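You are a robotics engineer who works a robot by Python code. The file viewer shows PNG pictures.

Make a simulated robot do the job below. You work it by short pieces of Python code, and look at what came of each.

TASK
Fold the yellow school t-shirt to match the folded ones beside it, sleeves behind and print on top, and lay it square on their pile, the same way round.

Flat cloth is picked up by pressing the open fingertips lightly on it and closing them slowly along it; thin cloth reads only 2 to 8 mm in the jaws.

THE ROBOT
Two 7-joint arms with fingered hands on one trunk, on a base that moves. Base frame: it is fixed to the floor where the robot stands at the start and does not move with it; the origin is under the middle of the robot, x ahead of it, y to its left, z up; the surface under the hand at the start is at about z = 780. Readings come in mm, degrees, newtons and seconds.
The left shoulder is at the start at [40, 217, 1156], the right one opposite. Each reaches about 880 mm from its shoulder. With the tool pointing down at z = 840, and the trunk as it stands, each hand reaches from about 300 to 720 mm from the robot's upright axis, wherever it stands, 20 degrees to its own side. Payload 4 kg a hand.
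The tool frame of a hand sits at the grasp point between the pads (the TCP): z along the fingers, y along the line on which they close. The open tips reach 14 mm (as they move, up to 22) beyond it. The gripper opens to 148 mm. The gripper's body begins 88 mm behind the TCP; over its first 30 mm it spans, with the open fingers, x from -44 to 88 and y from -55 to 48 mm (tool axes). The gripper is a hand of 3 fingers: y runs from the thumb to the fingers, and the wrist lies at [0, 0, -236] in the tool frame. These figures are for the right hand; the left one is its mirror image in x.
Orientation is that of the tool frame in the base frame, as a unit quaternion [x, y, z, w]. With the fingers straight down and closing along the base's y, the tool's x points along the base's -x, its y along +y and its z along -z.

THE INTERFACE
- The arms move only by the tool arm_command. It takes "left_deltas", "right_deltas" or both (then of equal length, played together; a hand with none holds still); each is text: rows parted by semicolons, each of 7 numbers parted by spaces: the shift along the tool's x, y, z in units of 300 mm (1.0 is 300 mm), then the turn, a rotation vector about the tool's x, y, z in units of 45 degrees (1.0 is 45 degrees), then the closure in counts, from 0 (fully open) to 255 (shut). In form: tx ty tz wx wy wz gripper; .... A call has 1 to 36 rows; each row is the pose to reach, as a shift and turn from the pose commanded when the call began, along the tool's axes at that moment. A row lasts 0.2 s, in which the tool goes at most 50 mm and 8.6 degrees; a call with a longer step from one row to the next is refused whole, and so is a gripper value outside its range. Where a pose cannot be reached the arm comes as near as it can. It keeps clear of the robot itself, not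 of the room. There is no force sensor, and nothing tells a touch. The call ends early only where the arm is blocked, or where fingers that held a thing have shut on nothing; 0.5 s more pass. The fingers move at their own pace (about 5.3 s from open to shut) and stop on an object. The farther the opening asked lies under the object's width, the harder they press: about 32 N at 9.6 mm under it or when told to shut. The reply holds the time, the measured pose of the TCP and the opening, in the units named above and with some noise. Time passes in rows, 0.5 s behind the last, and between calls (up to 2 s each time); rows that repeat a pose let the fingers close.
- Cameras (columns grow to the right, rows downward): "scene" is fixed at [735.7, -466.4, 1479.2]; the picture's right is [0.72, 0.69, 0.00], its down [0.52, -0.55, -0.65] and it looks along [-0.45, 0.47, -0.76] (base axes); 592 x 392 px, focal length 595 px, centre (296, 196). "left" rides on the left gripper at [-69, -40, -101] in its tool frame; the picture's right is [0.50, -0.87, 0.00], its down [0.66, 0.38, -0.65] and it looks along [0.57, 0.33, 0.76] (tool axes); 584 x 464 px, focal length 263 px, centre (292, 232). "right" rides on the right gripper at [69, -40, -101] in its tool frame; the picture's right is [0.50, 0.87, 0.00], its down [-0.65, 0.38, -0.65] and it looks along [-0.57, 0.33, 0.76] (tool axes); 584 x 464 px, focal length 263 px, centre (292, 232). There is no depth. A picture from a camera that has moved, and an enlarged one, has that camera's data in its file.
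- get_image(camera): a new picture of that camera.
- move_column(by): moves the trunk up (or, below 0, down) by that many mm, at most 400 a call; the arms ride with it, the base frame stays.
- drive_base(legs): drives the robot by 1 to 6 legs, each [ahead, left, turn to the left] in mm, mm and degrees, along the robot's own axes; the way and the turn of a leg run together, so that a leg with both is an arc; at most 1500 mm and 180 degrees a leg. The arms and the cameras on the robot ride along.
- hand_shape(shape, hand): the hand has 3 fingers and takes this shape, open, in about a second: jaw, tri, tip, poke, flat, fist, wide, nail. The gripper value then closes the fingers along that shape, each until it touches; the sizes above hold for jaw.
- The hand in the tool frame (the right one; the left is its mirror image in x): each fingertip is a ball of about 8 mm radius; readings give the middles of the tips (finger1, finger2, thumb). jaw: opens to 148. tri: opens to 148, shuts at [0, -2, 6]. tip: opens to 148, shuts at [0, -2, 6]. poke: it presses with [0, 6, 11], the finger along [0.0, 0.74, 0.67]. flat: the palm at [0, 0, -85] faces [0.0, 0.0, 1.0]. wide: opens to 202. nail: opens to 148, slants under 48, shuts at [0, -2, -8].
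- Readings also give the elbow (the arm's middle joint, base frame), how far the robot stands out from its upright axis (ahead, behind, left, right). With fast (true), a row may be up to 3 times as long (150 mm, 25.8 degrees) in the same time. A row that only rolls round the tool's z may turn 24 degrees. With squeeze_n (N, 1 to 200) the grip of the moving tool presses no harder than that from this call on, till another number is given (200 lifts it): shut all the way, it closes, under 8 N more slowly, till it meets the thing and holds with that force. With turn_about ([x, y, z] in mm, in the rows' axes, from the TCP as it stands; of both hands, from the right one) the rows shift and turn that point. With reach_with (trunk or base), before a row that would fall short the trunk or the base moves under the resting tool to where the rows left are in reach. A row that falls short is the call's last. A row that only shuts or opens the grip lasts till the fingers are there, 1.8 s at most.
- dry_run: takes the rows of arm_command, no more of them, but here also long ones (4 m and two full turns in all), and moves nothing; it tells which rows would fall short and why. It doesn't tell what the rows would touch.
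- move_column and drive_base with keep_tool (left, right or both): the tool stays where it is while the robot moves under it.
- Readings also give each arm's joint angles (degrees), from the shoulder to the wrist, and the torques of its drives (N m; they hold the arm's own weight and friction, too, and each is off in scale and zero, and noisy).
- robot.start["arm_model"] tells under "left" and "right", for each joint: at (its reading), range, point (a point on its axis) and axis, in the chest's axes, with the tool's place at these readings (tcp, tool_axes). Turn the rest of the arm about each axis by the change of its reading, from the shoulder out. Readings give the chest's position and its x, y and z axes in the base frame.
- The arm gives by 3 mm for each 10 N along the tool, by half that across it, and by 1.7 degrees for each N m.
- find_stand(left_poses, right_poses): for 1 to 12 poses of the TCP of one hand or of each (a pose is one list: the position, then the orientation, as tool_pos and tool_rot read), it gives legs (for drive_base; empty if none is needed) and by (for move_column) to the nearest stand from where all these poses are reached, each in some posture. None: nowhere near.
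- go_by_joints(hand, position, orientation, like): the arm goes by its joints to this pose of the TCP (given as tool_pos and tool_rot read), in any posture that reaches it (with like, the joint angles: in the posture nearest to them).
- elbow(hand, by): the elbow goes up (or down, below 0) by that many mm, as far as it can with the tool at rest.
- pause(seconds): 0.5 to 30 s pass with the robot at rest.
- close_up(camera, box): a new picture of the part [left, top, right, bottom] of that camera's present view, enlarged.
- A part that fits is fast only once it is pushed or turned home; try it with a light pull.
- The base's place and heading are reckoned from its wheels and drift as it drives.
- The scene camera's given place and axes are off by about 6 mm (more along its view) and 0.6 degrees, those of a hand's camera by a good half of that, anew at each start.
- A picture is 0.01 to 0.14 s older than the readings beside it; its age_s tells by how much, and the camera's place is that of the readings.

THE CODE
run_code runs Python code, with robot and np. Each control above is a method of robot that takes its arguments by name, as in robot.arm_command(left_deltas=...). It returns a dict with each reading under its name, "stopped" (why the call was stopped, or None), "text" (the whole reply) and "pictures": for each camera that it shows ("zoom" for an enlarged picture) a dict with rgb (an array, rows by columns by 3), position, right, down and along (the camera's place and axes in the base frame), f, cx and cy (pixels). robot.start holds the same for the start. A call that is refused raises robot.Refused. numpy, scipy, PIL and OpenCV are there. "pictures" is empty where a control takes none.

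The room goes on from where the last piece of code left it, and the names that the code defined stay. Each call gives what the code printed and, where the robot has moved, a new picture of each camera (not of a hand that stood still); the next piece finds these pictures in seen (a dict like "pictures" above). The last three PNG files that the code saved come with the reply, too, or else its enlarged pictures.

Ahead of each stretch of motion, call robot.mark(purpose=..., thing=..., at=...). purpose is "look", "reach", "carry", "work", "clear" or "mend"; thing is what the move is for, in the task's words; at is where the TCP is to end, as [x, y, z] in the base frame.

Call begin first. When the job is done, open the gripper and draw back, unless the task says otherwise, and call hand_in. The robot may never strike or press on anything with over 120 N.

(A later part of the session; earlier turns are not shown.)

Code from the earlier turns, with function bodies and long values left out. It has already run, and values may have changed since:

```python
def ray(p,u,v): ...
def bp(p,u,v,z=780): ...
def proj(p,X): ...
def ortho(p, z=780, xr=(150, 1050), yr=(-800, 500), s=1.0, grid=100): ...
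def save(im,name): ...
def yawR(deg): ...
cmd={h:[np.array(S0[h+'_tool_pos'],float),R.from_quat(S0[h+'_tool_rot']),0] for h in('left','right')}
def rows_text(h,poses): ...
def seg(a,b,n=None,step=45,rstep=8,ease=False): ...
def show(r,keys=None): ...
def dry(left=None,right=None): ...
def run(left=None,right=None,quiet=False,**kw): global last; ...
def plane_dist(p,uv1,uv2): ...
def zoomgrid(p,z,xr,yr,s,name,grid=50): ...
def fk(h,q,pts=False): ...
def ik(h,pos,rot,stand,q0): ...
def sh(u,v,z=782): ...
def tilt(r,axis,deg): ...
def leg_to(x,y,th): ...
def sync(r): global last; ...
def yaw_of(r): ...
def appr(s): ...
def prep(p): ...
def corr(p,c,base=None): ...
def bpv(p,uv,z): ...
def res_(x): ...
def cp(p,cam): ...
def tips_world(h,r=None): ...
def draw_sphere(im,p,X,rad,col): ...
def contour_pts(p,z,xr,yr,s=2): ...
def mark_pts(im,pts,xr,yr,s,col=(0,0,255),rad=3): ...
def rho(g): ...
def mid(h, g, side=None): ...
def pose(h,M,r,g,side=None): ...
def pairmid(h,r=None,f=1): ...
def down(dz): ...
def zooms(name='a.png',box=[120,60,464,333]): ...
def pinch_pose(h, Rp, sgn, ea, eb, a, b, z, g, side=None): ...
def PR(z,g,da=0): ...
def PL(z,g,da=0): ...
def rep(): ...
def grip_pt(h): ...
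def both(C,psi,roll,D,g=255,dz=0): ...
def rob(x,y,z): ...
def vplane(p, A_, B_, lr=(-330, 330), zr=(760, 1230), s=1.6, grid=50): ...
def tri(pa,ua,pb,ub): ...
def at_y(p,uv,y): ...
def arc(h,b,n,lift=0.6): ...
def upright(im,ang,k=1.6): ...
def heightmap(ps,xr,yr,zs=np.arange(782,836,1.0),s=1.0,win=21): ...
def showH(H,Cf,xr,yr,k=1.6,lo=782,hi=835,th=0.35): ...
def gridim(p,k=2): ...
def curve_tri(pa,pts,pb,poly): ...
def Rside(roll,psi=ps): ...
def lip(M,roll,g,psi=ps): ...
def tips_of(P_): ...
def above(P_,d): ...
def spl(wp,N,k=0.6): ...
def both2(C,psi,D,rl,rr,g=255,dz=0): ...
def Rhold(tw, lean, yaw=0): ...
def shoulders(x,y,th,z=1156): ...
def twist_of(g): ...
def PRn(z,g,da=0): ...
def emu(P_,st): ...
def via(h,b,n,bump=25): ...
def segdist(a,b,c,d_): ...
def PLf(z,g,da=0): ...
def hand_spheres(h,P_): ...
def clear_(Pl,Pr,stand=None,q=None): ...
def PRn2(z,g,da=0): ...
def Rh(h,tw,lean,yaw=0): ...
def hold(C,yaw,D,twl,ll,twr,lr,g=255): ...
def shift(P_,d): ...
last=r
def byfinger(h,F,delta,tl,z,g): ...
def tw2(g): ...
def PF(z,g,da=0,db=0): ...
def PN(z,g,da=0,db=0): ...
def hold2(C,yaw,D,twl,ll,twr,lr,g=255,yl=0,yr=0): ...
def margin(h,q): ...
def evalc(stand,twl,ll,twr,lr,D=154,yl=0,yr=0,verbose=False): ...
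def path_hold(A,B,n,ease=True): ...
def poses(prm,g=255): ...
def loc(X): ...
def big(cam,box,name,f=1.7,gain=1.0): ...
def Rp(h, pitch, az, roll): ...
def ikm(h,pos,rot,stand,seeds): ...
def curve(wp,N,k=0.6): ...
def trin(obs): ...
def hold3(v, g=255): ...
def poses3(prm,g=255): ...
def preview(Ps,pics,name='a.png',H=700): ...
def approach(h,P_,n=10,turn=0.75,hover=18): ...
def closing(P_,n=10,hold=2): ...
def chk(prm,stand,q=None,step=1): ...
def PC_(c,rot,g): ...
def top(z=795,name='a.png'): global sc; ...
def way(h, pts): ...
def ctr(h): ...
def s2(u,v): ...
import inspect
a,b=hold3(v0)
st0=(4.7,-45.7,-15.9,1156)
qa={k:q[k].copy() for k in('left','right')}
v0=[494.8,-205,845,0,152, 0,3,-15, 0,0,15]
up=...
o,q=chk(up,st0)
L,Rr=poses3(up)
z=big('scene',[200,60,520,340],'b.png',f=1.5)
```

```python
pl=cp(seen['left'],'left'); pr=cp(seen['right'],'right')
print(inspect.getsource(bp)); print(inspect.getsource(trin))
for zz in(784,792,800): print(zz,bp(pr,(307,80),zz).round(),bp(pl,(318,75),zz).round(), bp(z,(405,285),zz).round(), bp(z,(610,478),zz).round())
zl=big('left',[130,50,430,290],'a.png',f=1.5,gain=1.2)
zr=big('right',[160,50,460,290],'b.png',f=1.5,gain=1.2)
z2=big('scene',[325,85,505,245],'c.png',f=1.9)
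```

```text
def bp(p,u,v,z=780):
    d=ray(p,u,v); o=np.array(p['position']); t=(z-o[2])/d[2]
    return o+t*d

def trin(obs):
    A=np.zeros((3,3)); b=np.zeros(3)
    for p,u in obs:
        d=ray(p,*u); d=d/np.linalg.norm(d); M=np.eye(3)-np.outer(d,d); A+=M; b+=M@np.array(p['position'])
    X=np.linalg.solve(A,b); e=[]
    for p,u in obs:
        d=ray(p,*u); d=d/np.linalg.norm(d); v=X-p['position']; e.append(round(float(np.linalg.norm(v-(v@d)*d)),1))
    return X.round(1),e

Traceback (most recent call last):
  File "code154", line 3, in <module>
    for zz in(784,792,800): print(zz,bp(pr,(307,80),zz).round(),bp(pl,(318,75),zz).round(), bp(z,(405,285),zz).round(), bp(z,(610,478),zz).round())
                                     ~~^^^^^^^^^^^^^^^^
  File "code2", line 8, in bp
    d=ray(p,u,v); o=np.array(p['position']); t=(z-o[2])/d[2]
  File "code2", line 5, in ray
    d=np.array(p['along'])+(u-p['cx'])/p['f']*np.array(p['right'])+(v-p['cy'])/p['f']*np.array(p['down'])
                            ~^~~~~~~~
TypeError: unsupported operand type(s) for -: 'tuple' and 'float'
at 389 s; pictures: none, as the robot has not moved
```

```python
for zz in(784,792,800): print(zz,bp(pr,307,80,zz).round(),bp(pl,318,75,zz).round(), bp(z,405,285,zz).round(), bp(z,610,478,zz).round())
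zl=big('left',[130,50,430,290],'a.png',f=1.5,gain=1.2)
zr=big('right',[160,50,460,290],'b.png',f=1.5,gain=1.2)
z2=big('scene',[325,85,505,245],'c.png',f=1.9)
```

```text
784 [395.  -6. 784.] [585. -45. 784.] [384.   2. 784.] [585. -29. 784.]
792 [394.  -7. 792.] [587. -45. 792.] [388.  -3. 792.] [587. -34. 792.]
800 [393.  -9. 800.] [588. -46. 800.] [392.  -9. 800.] [589. -39. 800.]
at 392 s; pictures: a.png, b.png, c.png
```

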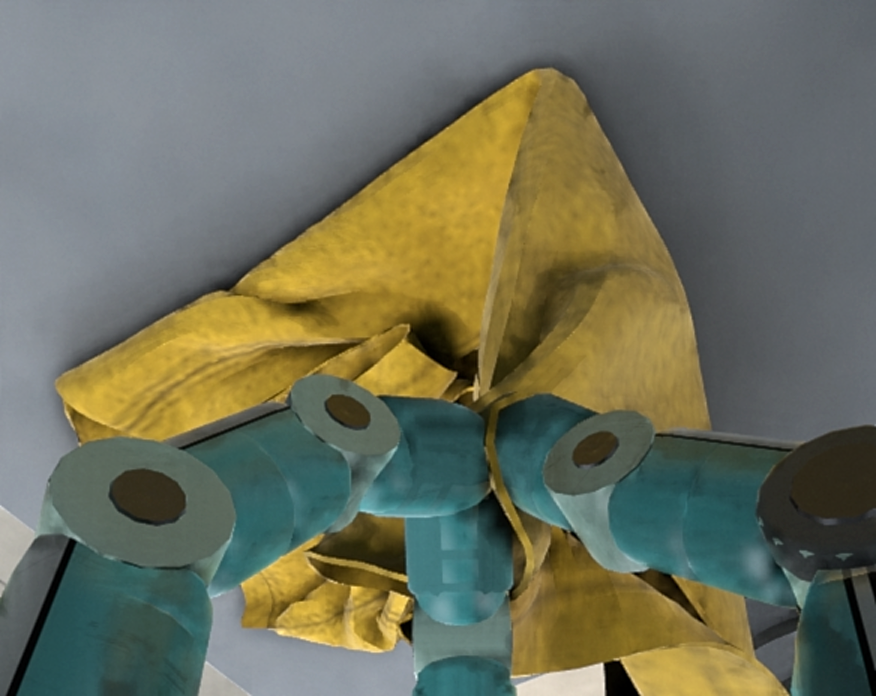

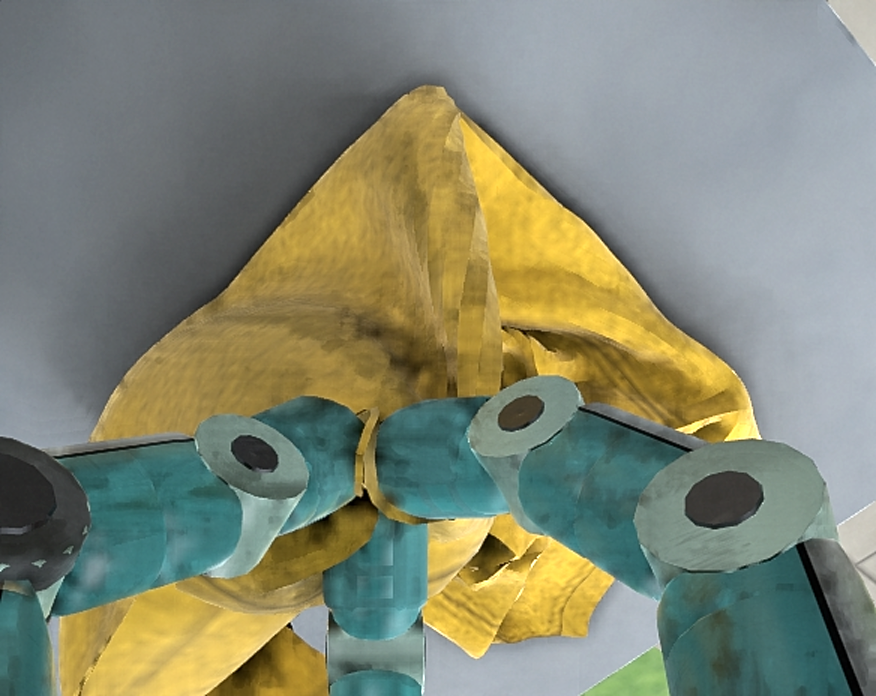

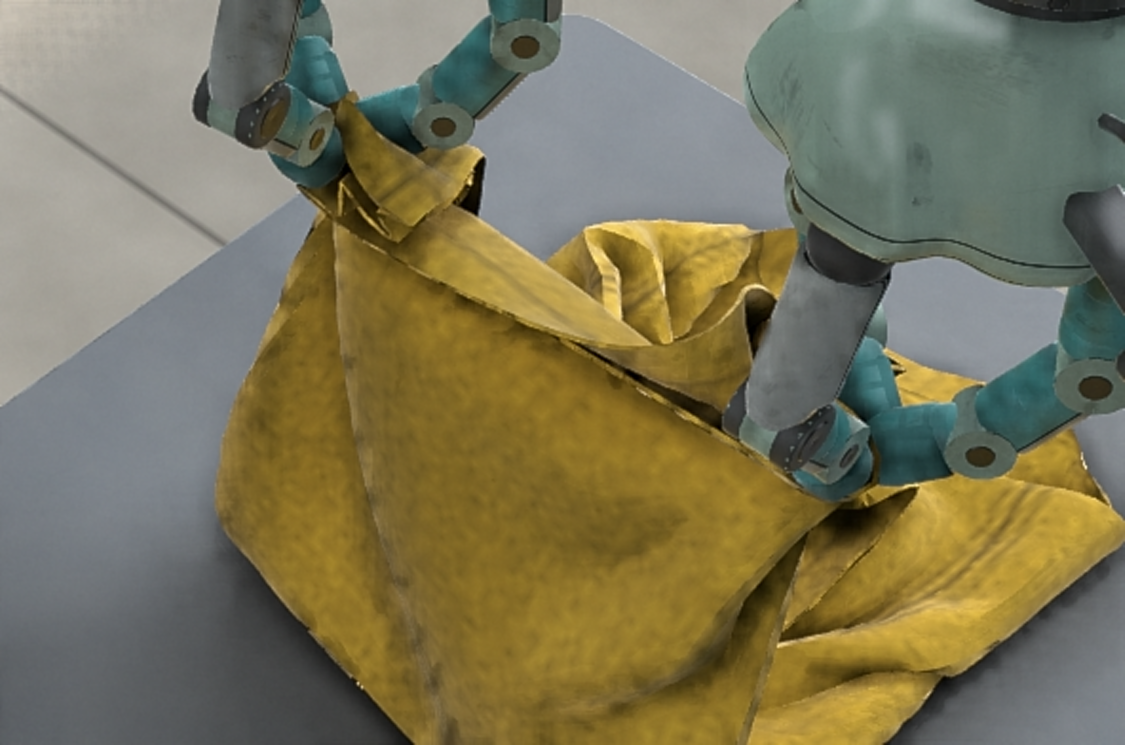

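```python
lg=leg_to(2,172,-16); print(lg)
robot.mark(purpose='work',thing='yellow t-shirt hem',at=[500,-10,981])
r=robot.drive_base(legs=[lg],keep_tool='both'); print(r['stopped']); sync(r)
show(r,['time','tool_pos','tool_rot','width','angles','chest p','robot x'])
stand=(*r['robot x, y, heading'],1156)
top(795,'a.png')
```

```text
[-62.41967288295518, 208.57702766537355, -0.09999999999999964]
None
time_s 397.3
left_tool_pos [576.5, -10.6, 981.0]
left_tool_rot [0.037, 0.999, 0.0, 0.001]
left_gripper_width 15.6
left_joint angles [104.7, -2.6, -110.7, 50.3, -96.3, 100.4, -60.3]
right_tool_pos [416.1, -9.9, 980.5]
right_tool_rot [-0.035, 0.999, 0.002, 0.003]
right_gripper_width 18.6
right_joint angles [101.9, 23.7, -93.9, 107.2, -113.4, 105.8, 119.4]
robot x, y, heading [-2.0, 177.4, -15.9]
chest position [6.6, 173.6, 1155.2]
at 398 s; pictures: scene, right, left, a.png
```

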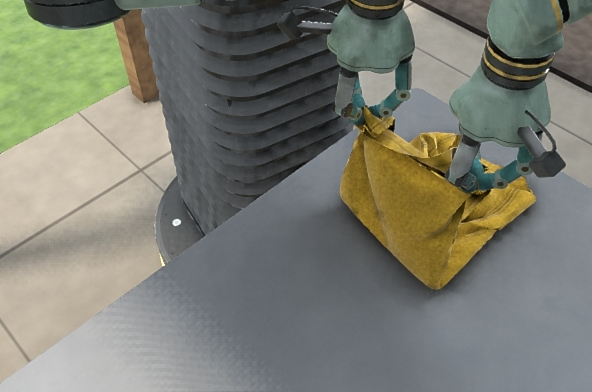

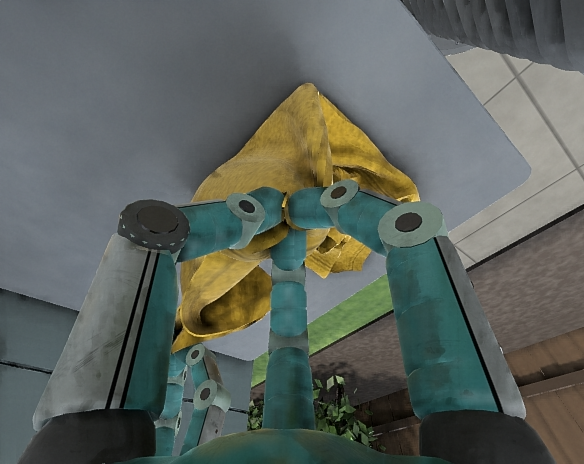

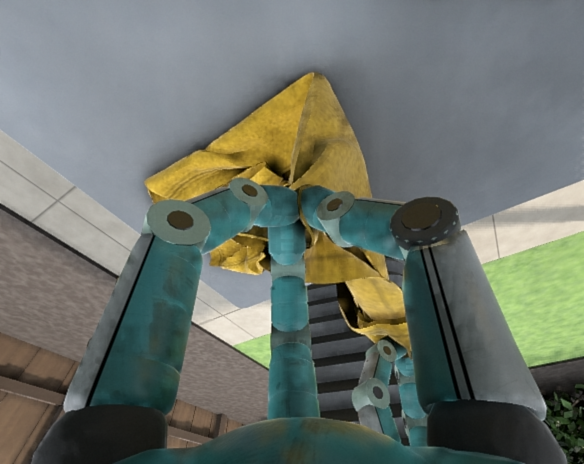

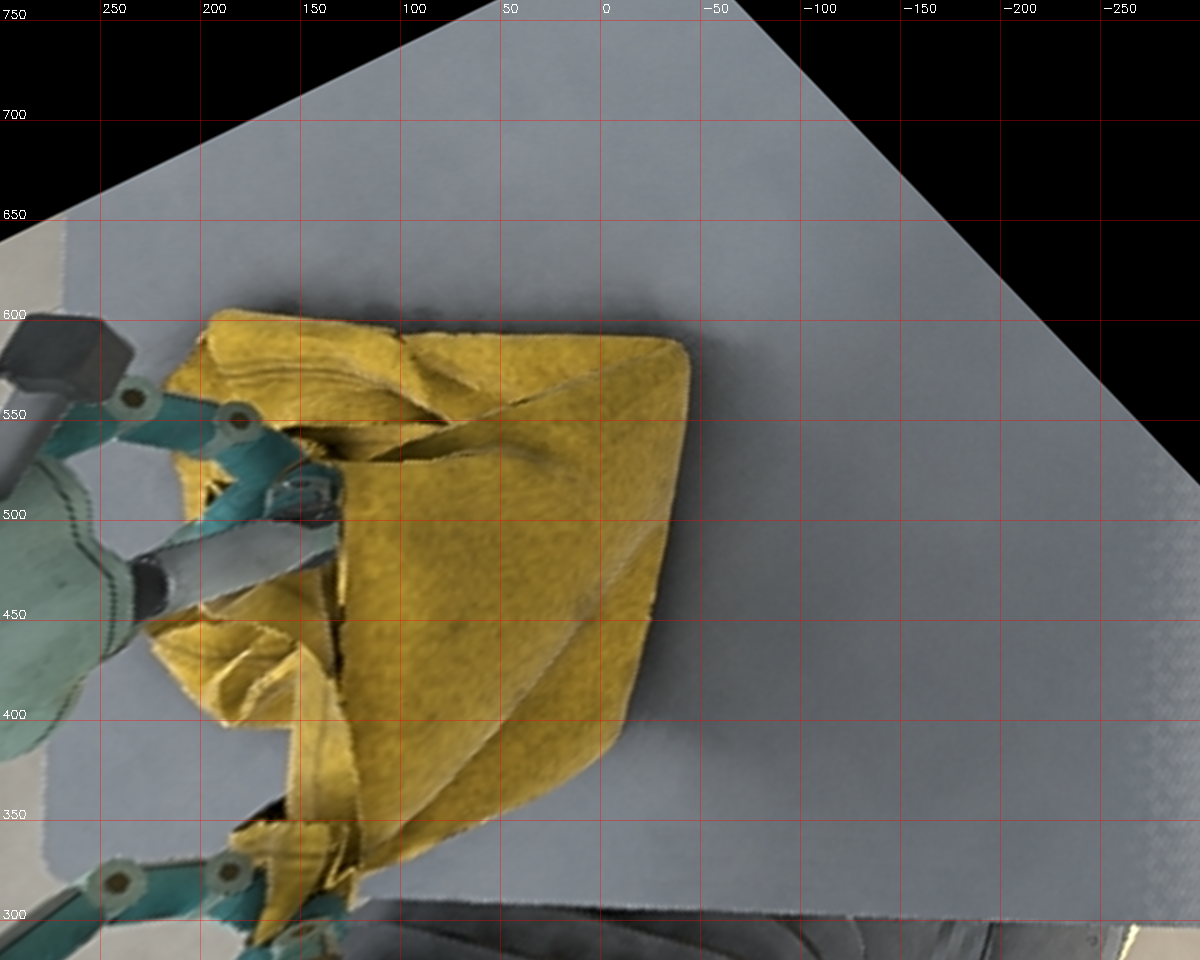

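```python
def two(wp,N,k=0.6):
    # wp rows: left x,y,z,yaw,tilt,lean,g, right x,y,z,yaw,tilt,lean,g (tip centres)
    c=curve(wp,N,k); return way('left',c[:,:7]),way('right',c[:,7:])
def chk2(L,Rr,st=None,q=None,step=1):
    q=q or {'left':np.array(last['left_joint angles']),'right':np.array(last['right_joint angles'])}
    out=[]
    for a,b in list(zip(L,Rr))[::step]:
        c=clear_(a,b,st or stand,q); out.append((c,round(float(q['lefte'])),round(float(q['righte'])),int(margin('left',q['left']).min()),int(margin('right',q['right']).min())))
    return out,q
print(ctr('left'),ctr('right'))
cl,cr=ctr('left'),ctr('right')
wp=[[*cl,-4,0,0,255,*cr,4,0,0,255],
    [579,56,978,-2,0,0,255, 420,47,961,6,0,0,255],
    [580,119,950,0,0,0,255, 422,102,928,8,0,0,255],
    [581,173,897,2,0,0,255, 423,147,881,9,0,0,255],
    [581,201,848,3,0,0,255, 423,171,842,10,0,0,255]]
L,Rr=two(wp,14)
print(chk2(L,Rr,step=3)[0])
d=dry(L,Rr)
robot.mark(purpose='work',thing='yellow t-shirt hem',at=[502,186,850])
r=run(L,Rr)
top(800,'a.png')
z=big('scene',[335,95,575,305],'b.png',f=1.7)
```

```text
[576.51 -10.6  975.  ] [416.14  -9.87 974.5 ]
[(44, 0, 0, 20, 39), (52, 0, 0, 30, 38), (53, 0, 0, 35, 30), (52, 0, 0, 34, 24), (52, 0, 0, 33, 20)]
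every row is in reach
left fingertips at the last pose, as now bent (base frame): [[588.0, 205.0, 853.0], [578.0, 208.0, 854.0], [581.0, 193.0, 851.0]]
right fingertips at the last pose, as now bent (base frame): [[415.0, 174.0, 847.0], [431.0, 178.0, 847.0], [425.0, 163.0, 846.0]]
time_s 403.3
left_tool_pos [580.7, 202.7, 853.4]
left_tool_rot [-0.024, 1.0, -0.003, 0.0]
left_gripper_width 15.6
left_joint angles [97.3, 31.0, -114.4, 87.9, -106.3, 82.2, -40.4]
right_tool_pos [423.4, 172.3, 848.0]
right_tool_rot [-0.084, 0.996, -0.001, -0.002]
right_gripper_width 18.6
right_joint angles [86.9, -3.7, -99.3, 92.0, -123.3, 97.4, 130.9]
chest position [7.2, 176.0, 1155.2]
at 404 s; pictures: scene, right, left, a.png, b.png
```

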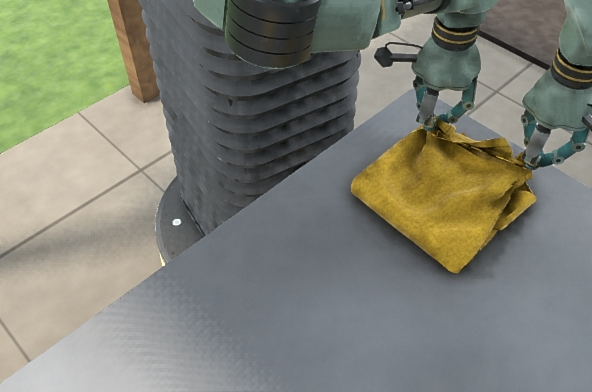

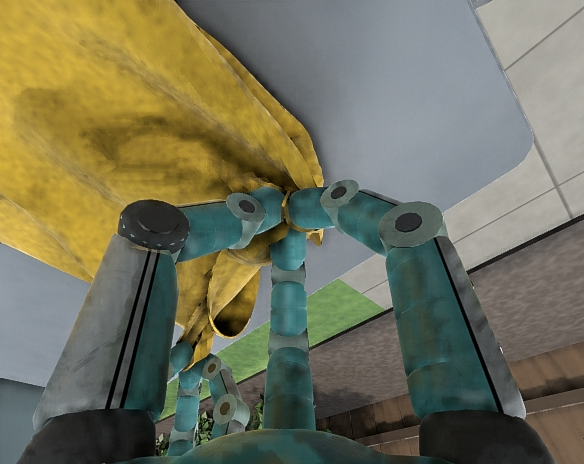

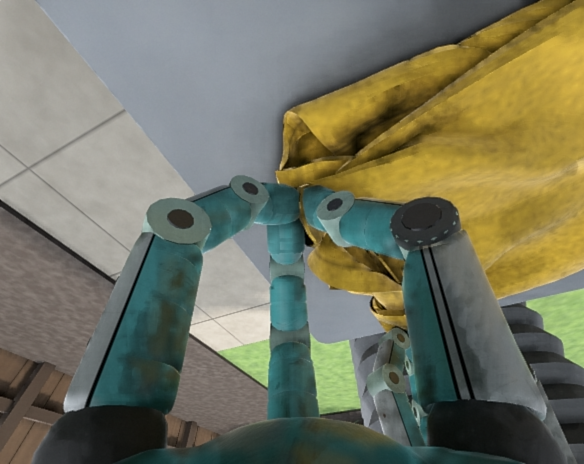

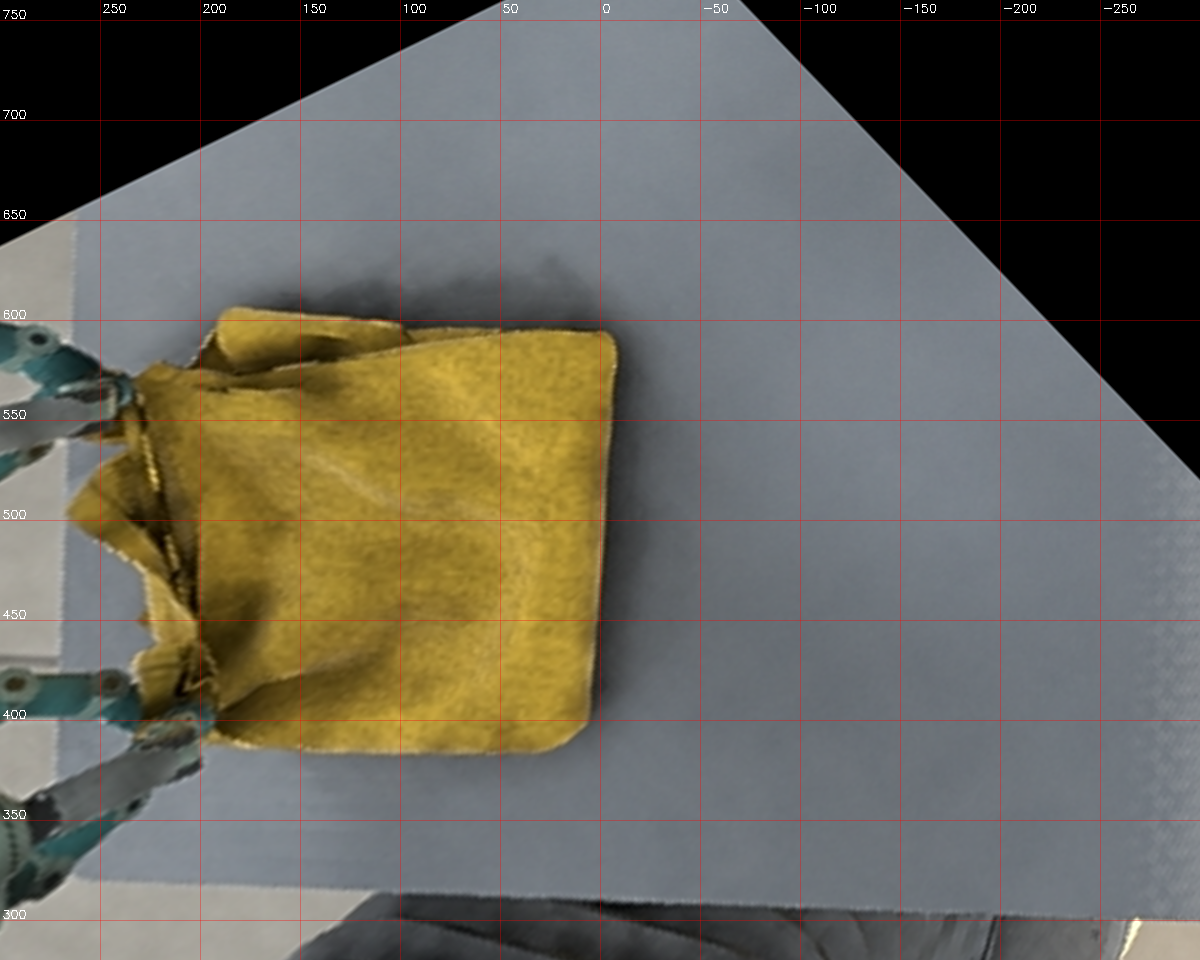

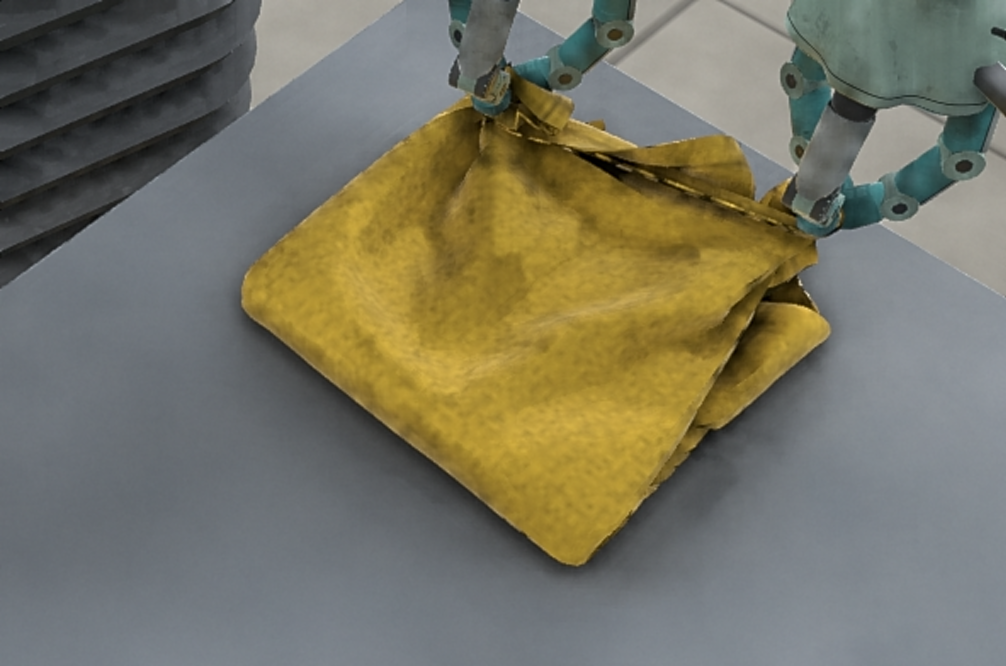

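```python
z=big('scene',[410,100,550,215],'a.png',f=2.0,gain=1.1)
zl=big('left',[220,80,480,350],'b.png',f=1.7,gain=1.1)
zr=big('right',[140,80,400,370],'c.png',f=1.7,gain=1.1)
```

```text
at 404 s; pictures: a.png, b.png, c.png
```

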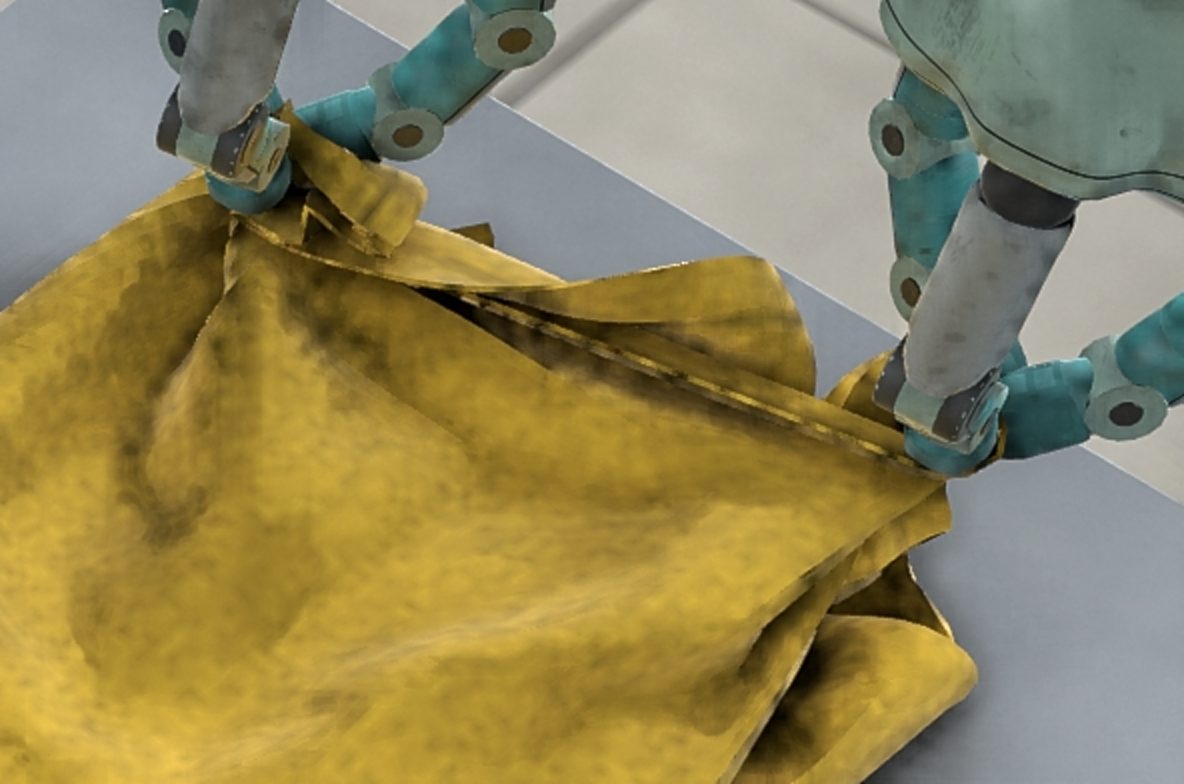

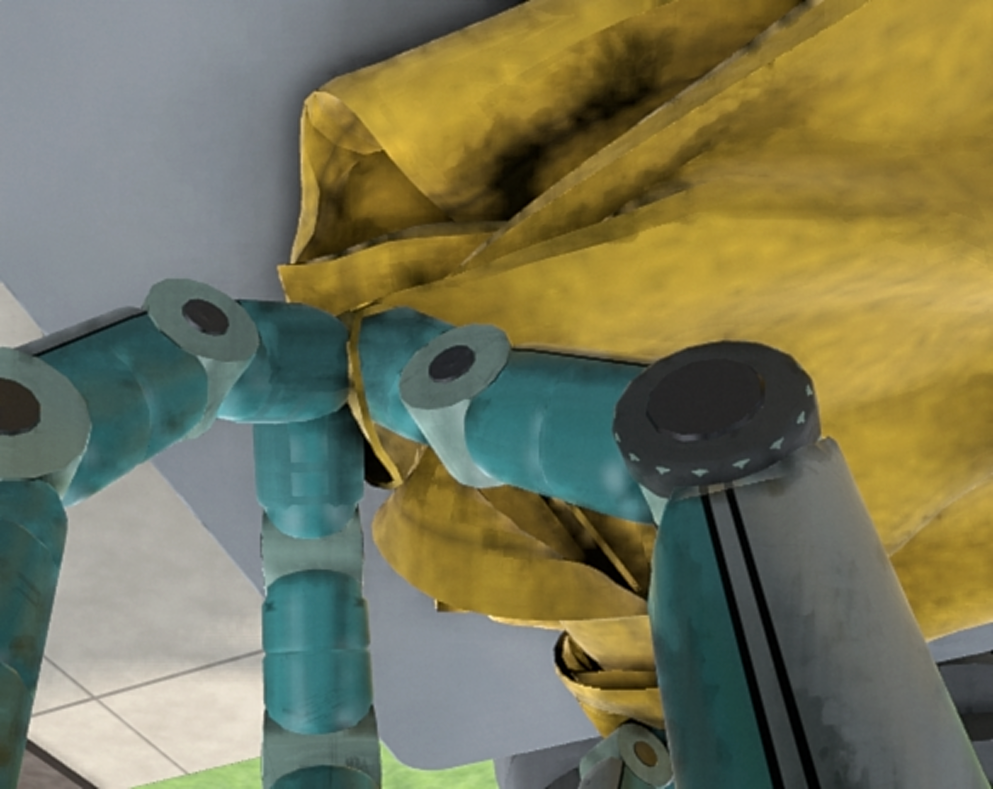

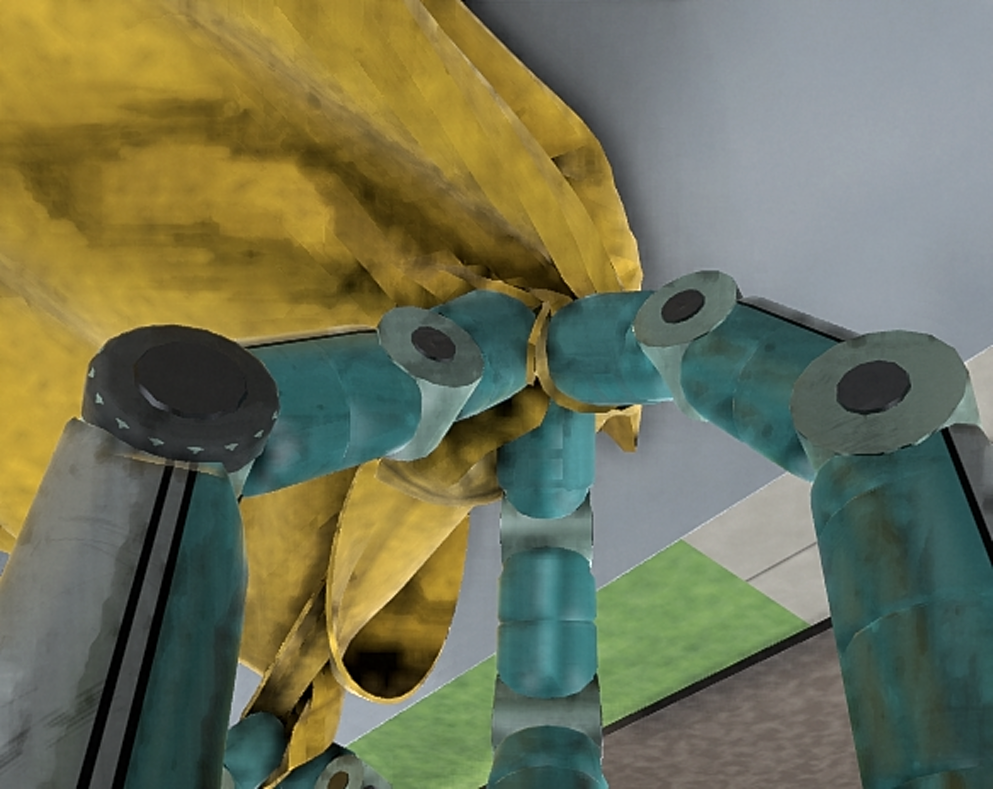

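```python
cl,cr=ctr('left'),ctr('right')
wp=[[*cl,3,0,0,255,*cr,10,0,0,255],
    [583,209,825,3,0,0,255, 422,177,822,9,0,0,255],
    [584,212,806,3,0,0,255, 422,180,806,8,0,0,255]]
L,Rr=two(wp,5)
robot.mark(purpose='work',thing='yellow t-shirt hem',at=[503,196,812])
r=run(L,Rr,quiet=True)
wp=[[584,212,806,3,0,0,255, 422,180,806,8,0,0,255],
    [584,222,806,3,0,0,222, 422,191,806,7,0,0,222],
    [584,234,809,2,0,0,190, 422,208,807,5,0,0,190],
    [583,241,822,1,0,0,172, 423,224,815,3,0,0,172],
    [580,238,850,0,0,0,168, 426,228,850,0,0,0,168]]
L,Rr=two(wp,16,k=0.9)
print([int(p[2]) for p in L])
print(chk2(L,Rr,step=3)[0])
robot.mark(purpose='clear',thing='yellow t-shirt hem',at=[503,233,856])
r=run(L,Rr)
top(800,'a.png')
z=big('scene',[335,95,575,305],'b.png',f=1.7)
```

```text
[241, 229, 217, 205, 194, 187, 180, 174, 172, 170, 169, 169, 168, 168, 168, 167]
[(53, 0, 0, 31, 17), (46, 0, 0, 31, 15), (37, 0, 0, 31, 12), (31, 0, 0, 31, 11), (27, 0, 0, 31, 11), (23, 0, 0, 31, 11)]
time_s 409.1
left_tool_pos [579.7, 240.0, 855.3]
left_tool_rot [-0.003, 1.0, -0.002, -0.002]
left_gripper_width 48.6
left_joint angles [98.4, 36.0, -115.5, 91.1, -106.7, 82.1, -44.8]
right_tool_pos [426.5, 229.2, 855.4]
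right_tool_rot [0.001, 1.0, -0.001, -0.001]
right_gripper_width 48.3
right_joint angles [86.1, -12.3, -97.3, 83.6, -124.0, 100.1, 139.5]
chest position [7.1, 176.5, 1155.2]
at 409 s; pictures: scene, right, left, a.png, b.png
```

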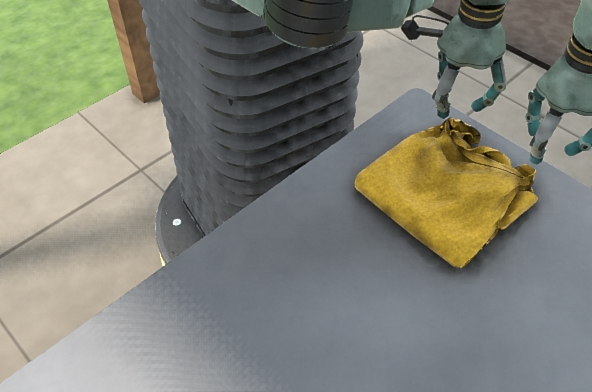

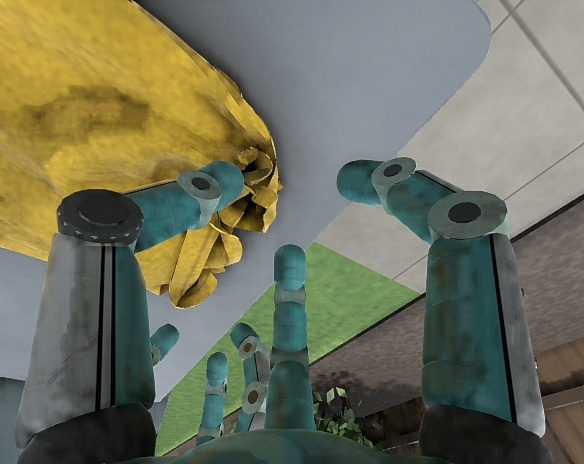

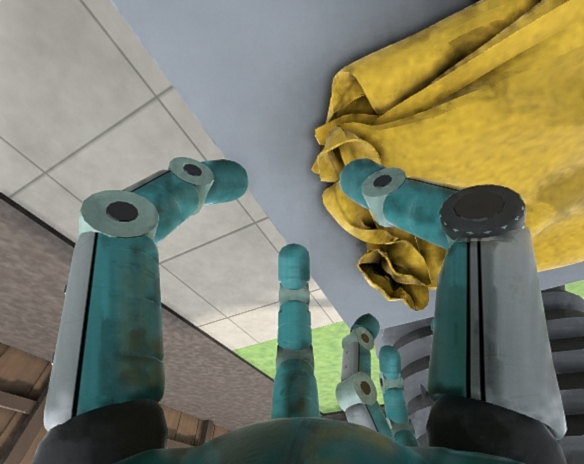

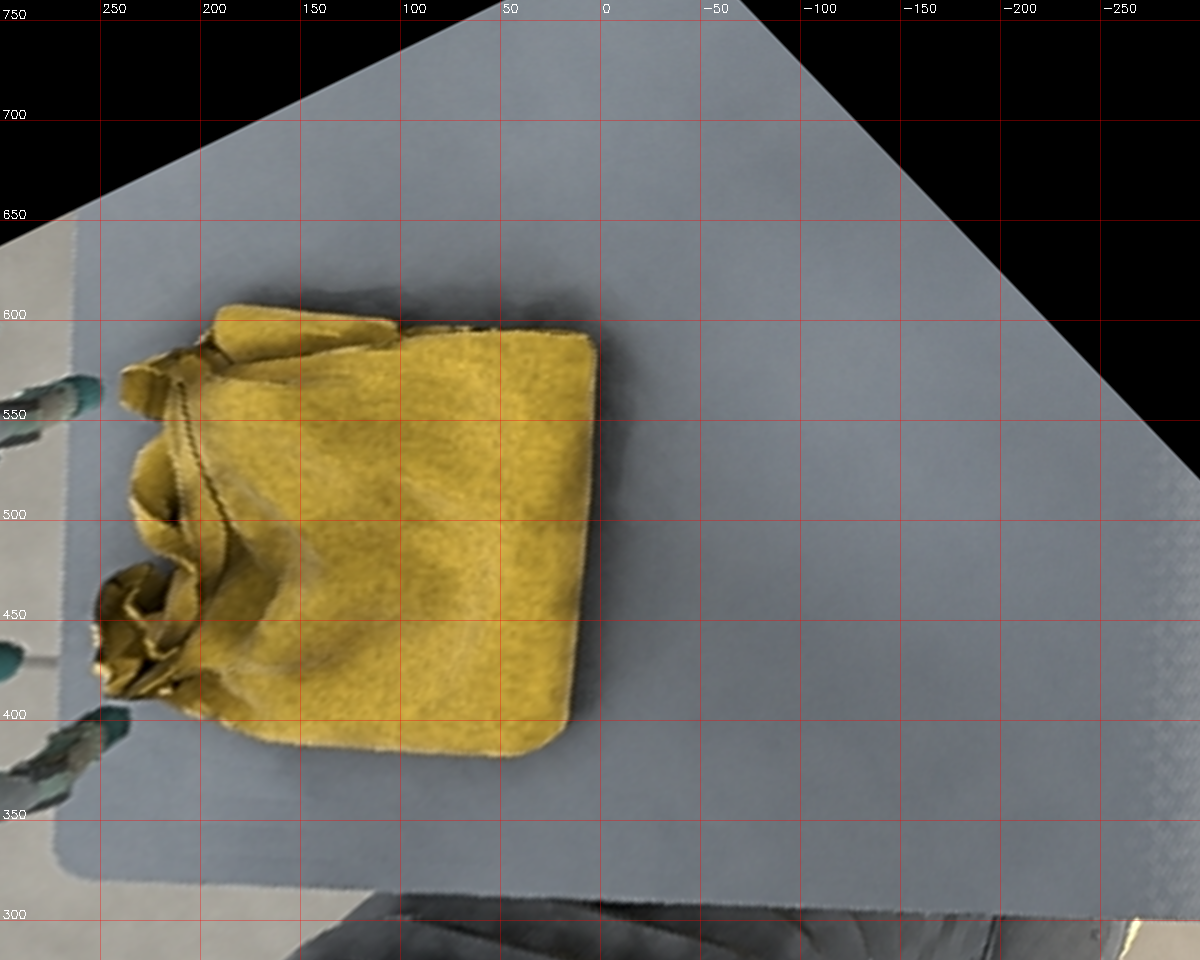

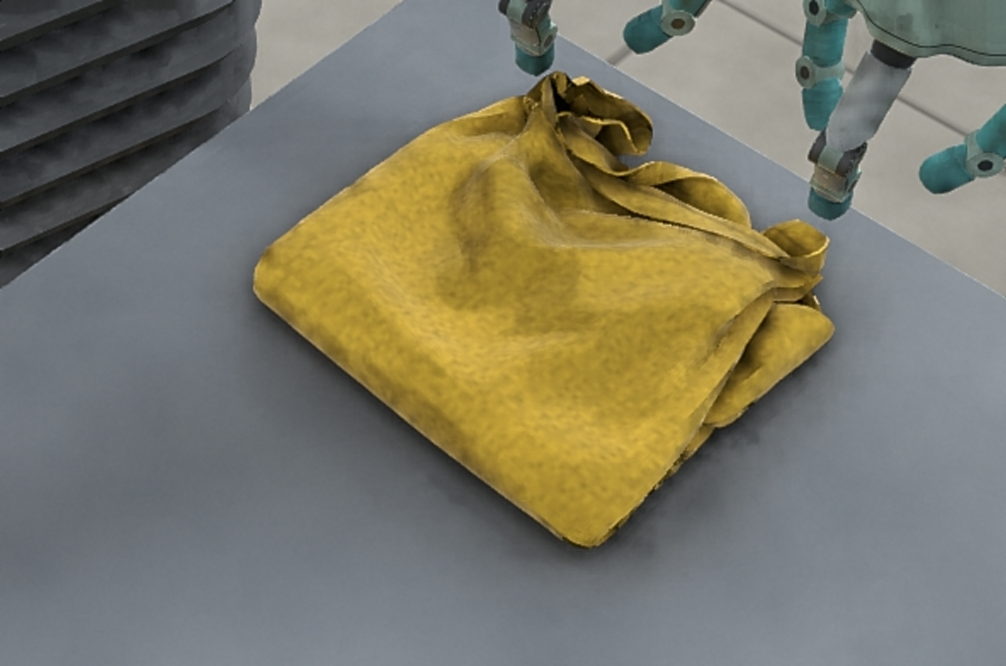

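```python
z=big('scene',[410,100,550,215],'a.png',f=2.0,gain=1.1)
zl=big('left',[290,40,470,320],'b.png',f=1.9,gain=1.15)
zr=big('right',[130,50,310,320],'c.png',f=1.9,gain=1.15)
```

```text
at 409 s; pictures: a.png, b.png, c.png
```

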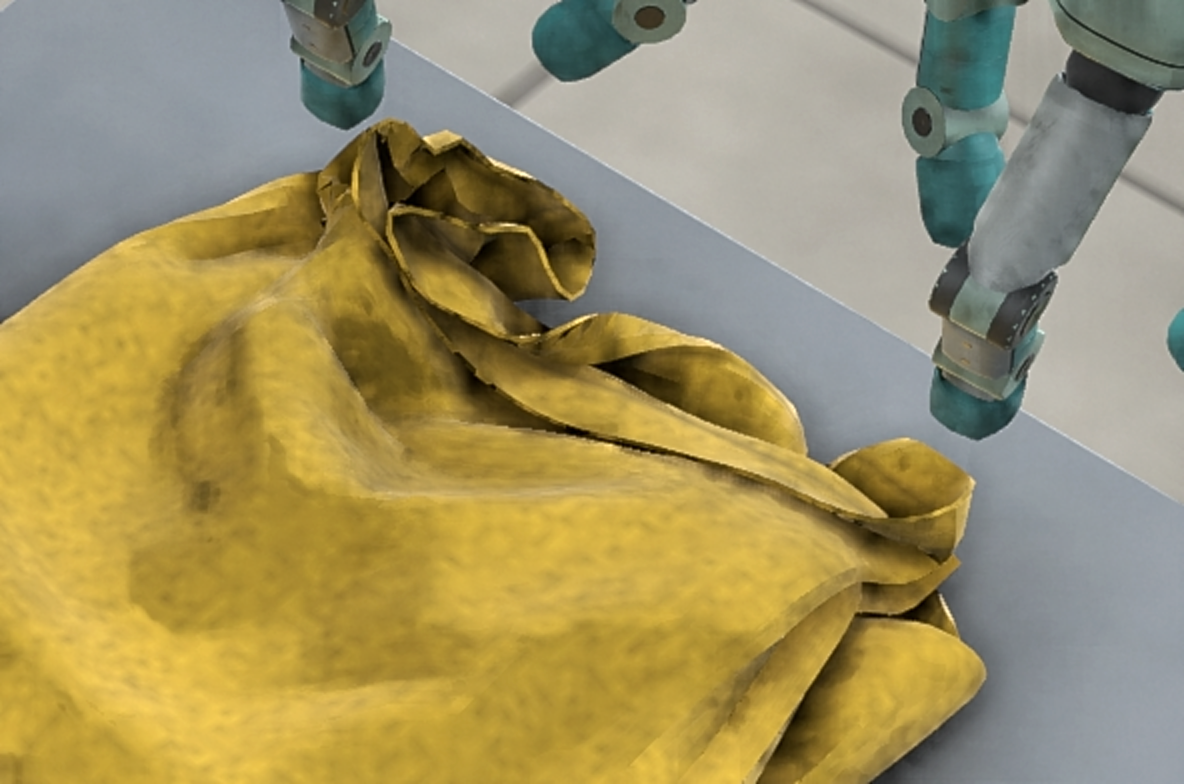

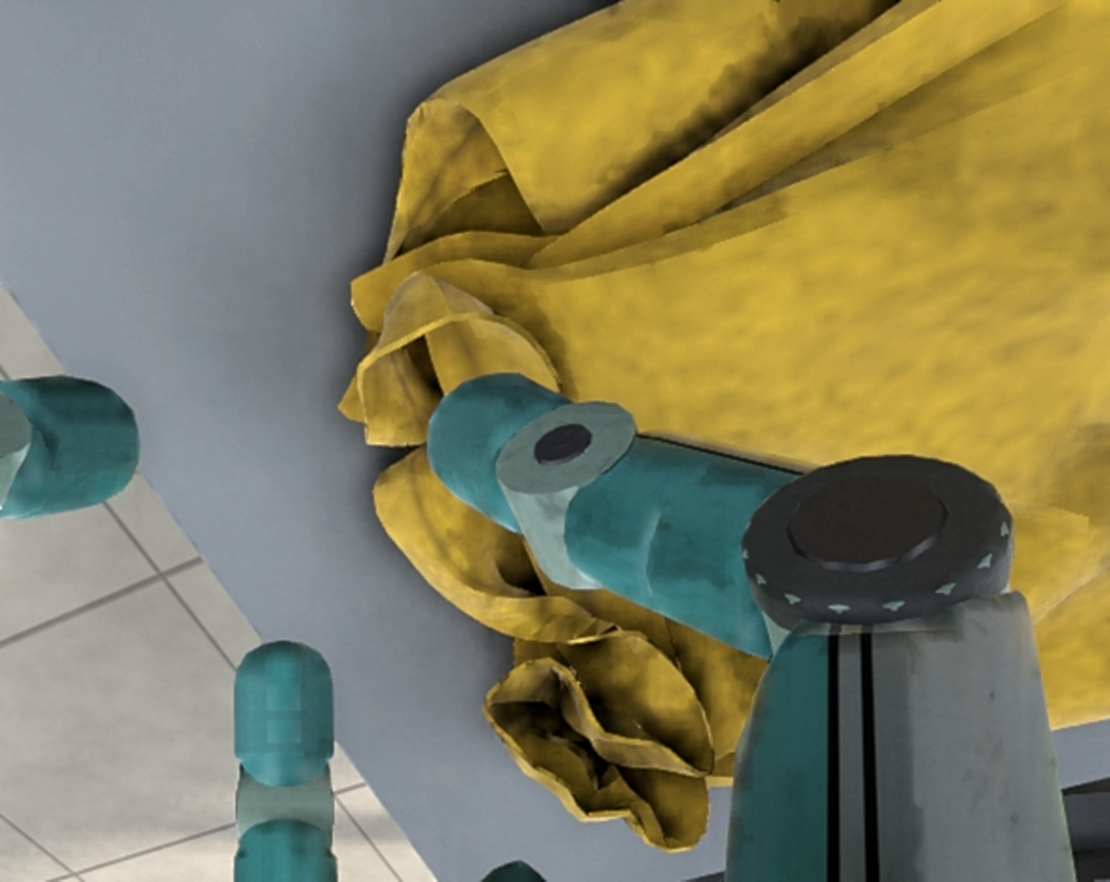

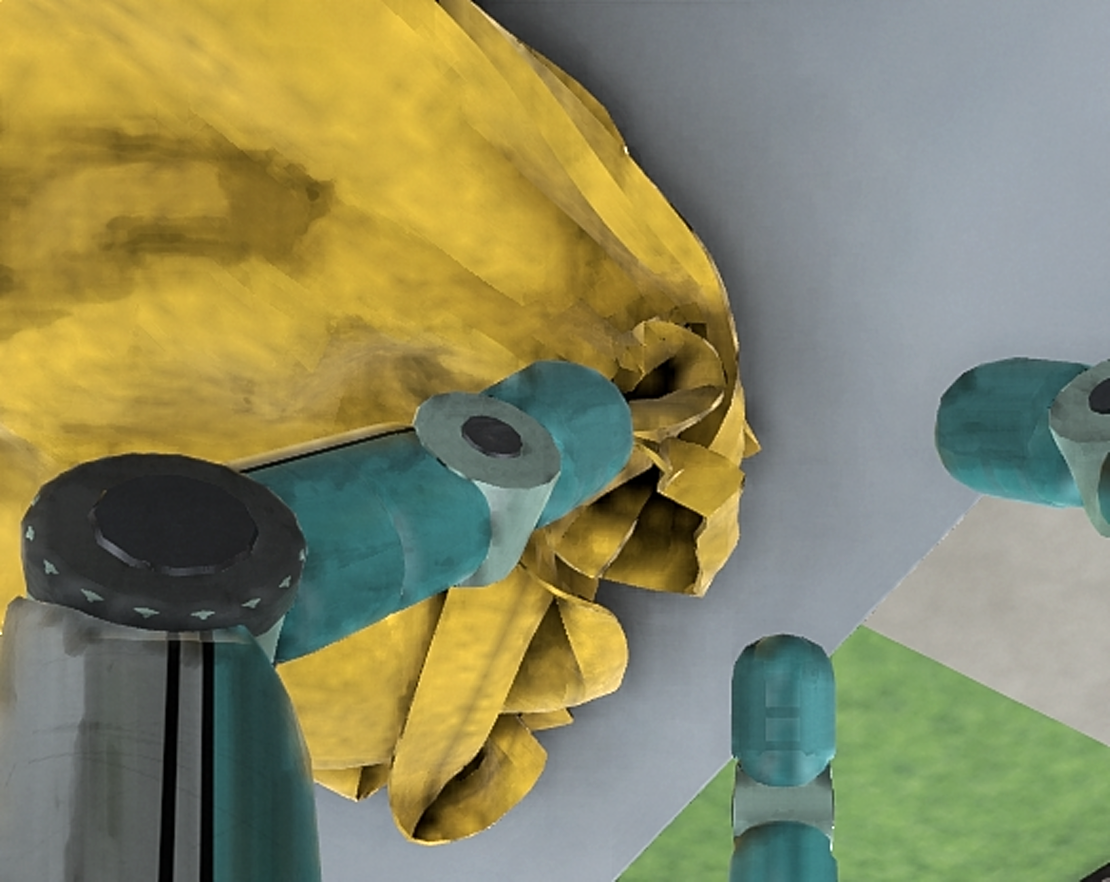

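```python
preview([cmd['left'],cmd['right']],[z],'a.png',H=780)
S=cp(robot.close_up(camera='scene',box=[340,100,560,280])['pictures']['zoom'],'scene')
PL=cp(robot.close_up(camera='left',box=[284,0,584,320])['pictures']['zoom'],'left')
PR=cp(robot.close_up(camera='right',box=[0,0,300,320])['pictures']['zoom'],'right')
# table corner / edge check
xr=(370,630); yr=(-20,270)
save(np.hstack([ortho(p,800,xr,yr,1.6,50) for p in(S,PL,PR)]),'b.png')
```

```text
at 409 s; pictures: a.png, b.png
```

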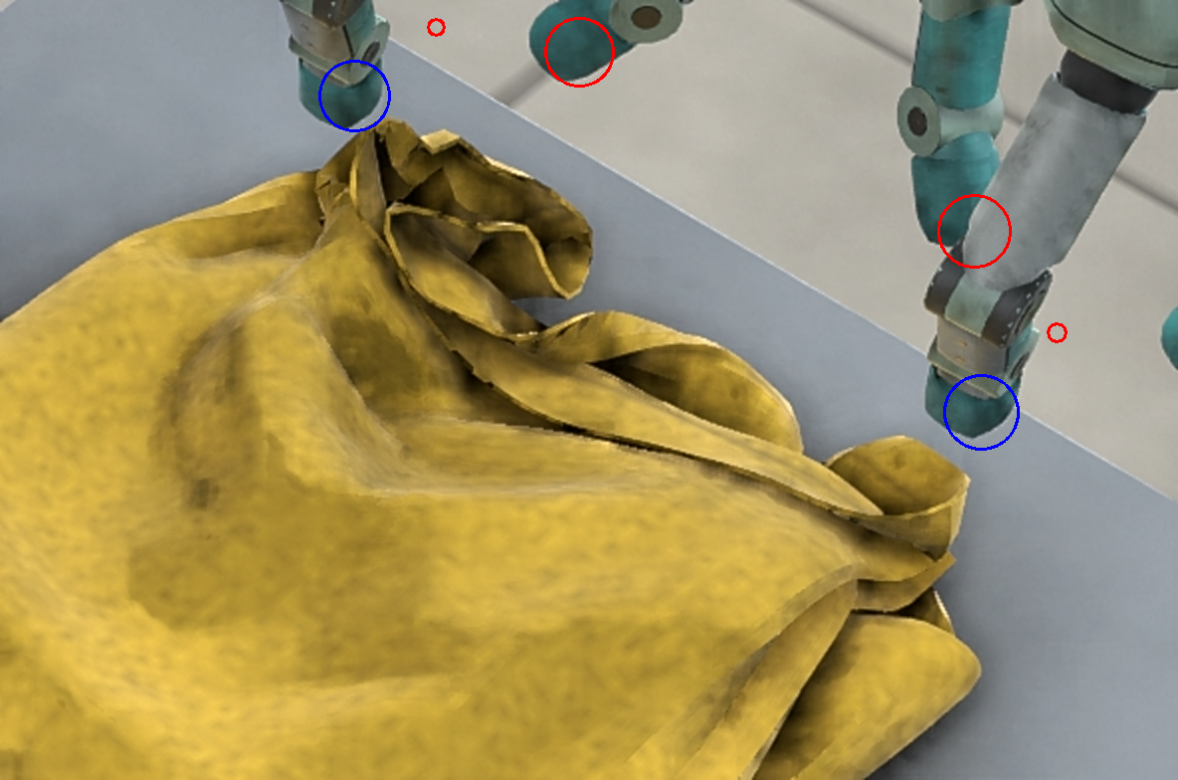

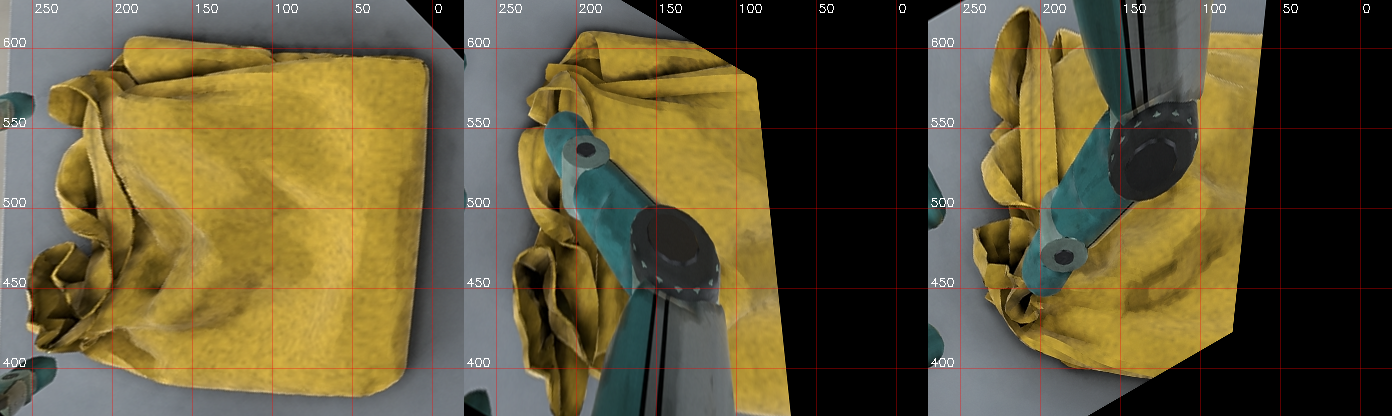

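```python
from scipy.optimize import minimize
import itertools, time
q0={'left':np.array(last['left_joint angles']),'right':np.array(last['right_joint angles'])}
def lay_eval(D,st,twl,lel,ywl,twr,ler,ywr,q=None):
    pr=[[747,-600,1040,0,D,twl,0,ywl,twr,0,ywr],[747,-700,935,0,D,twl,lel*.5,ywl,twr,ler*.5,ywr],[747,-795,845,0,D,twl,lel,ywl,twr,ler,ywr]]
    qq={k:q0[k].copy() for k in q0}
    # walk the seed over
    o=[]
    for v in pr:
        a,b=hold3(v); c=clear_(a,b,st,qq); o.append([c,qq['lefte'],qq['righte'],margin('left',qq['left']).min(),margin('right',qq['right']).min()])
    return np.array(o),qq
t0=time.time(); res=[]
for D in(135,150):
  for sy in(-650,-720,-790):
    for th in(-30,-20,-10):
      for twl,twr in((25,25),(35,35),(25,35),(30,42)):
        for lel,ler in((0,-20),(-20,-20)):
            o,qq=lay_eval(D,(3,sy,th,1156),twl,lel,0,twr,ler,0)
            res.append((D,sy,th,twl,twr,lel,ler,o[:,0].min(),round(o[:,1].max()),round(o[:,2].max()),round(o[:,3].min()),round(o[:,4].min())))
print(time.time()-t0)
for D in(135,150):
    g=[r_ for r_ in res if r_[0]==D and r_[8]<=1 and r_[9]<=1]
    g.sort(key=lambda r_:-min(r_[7],r_[10]*1.5,r_[11]*1.5))
    for r_ in g[:12]: print(r_)
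```

```text
147.24286079406738
at 409 s; pictures: none, as the robot has not moved
```

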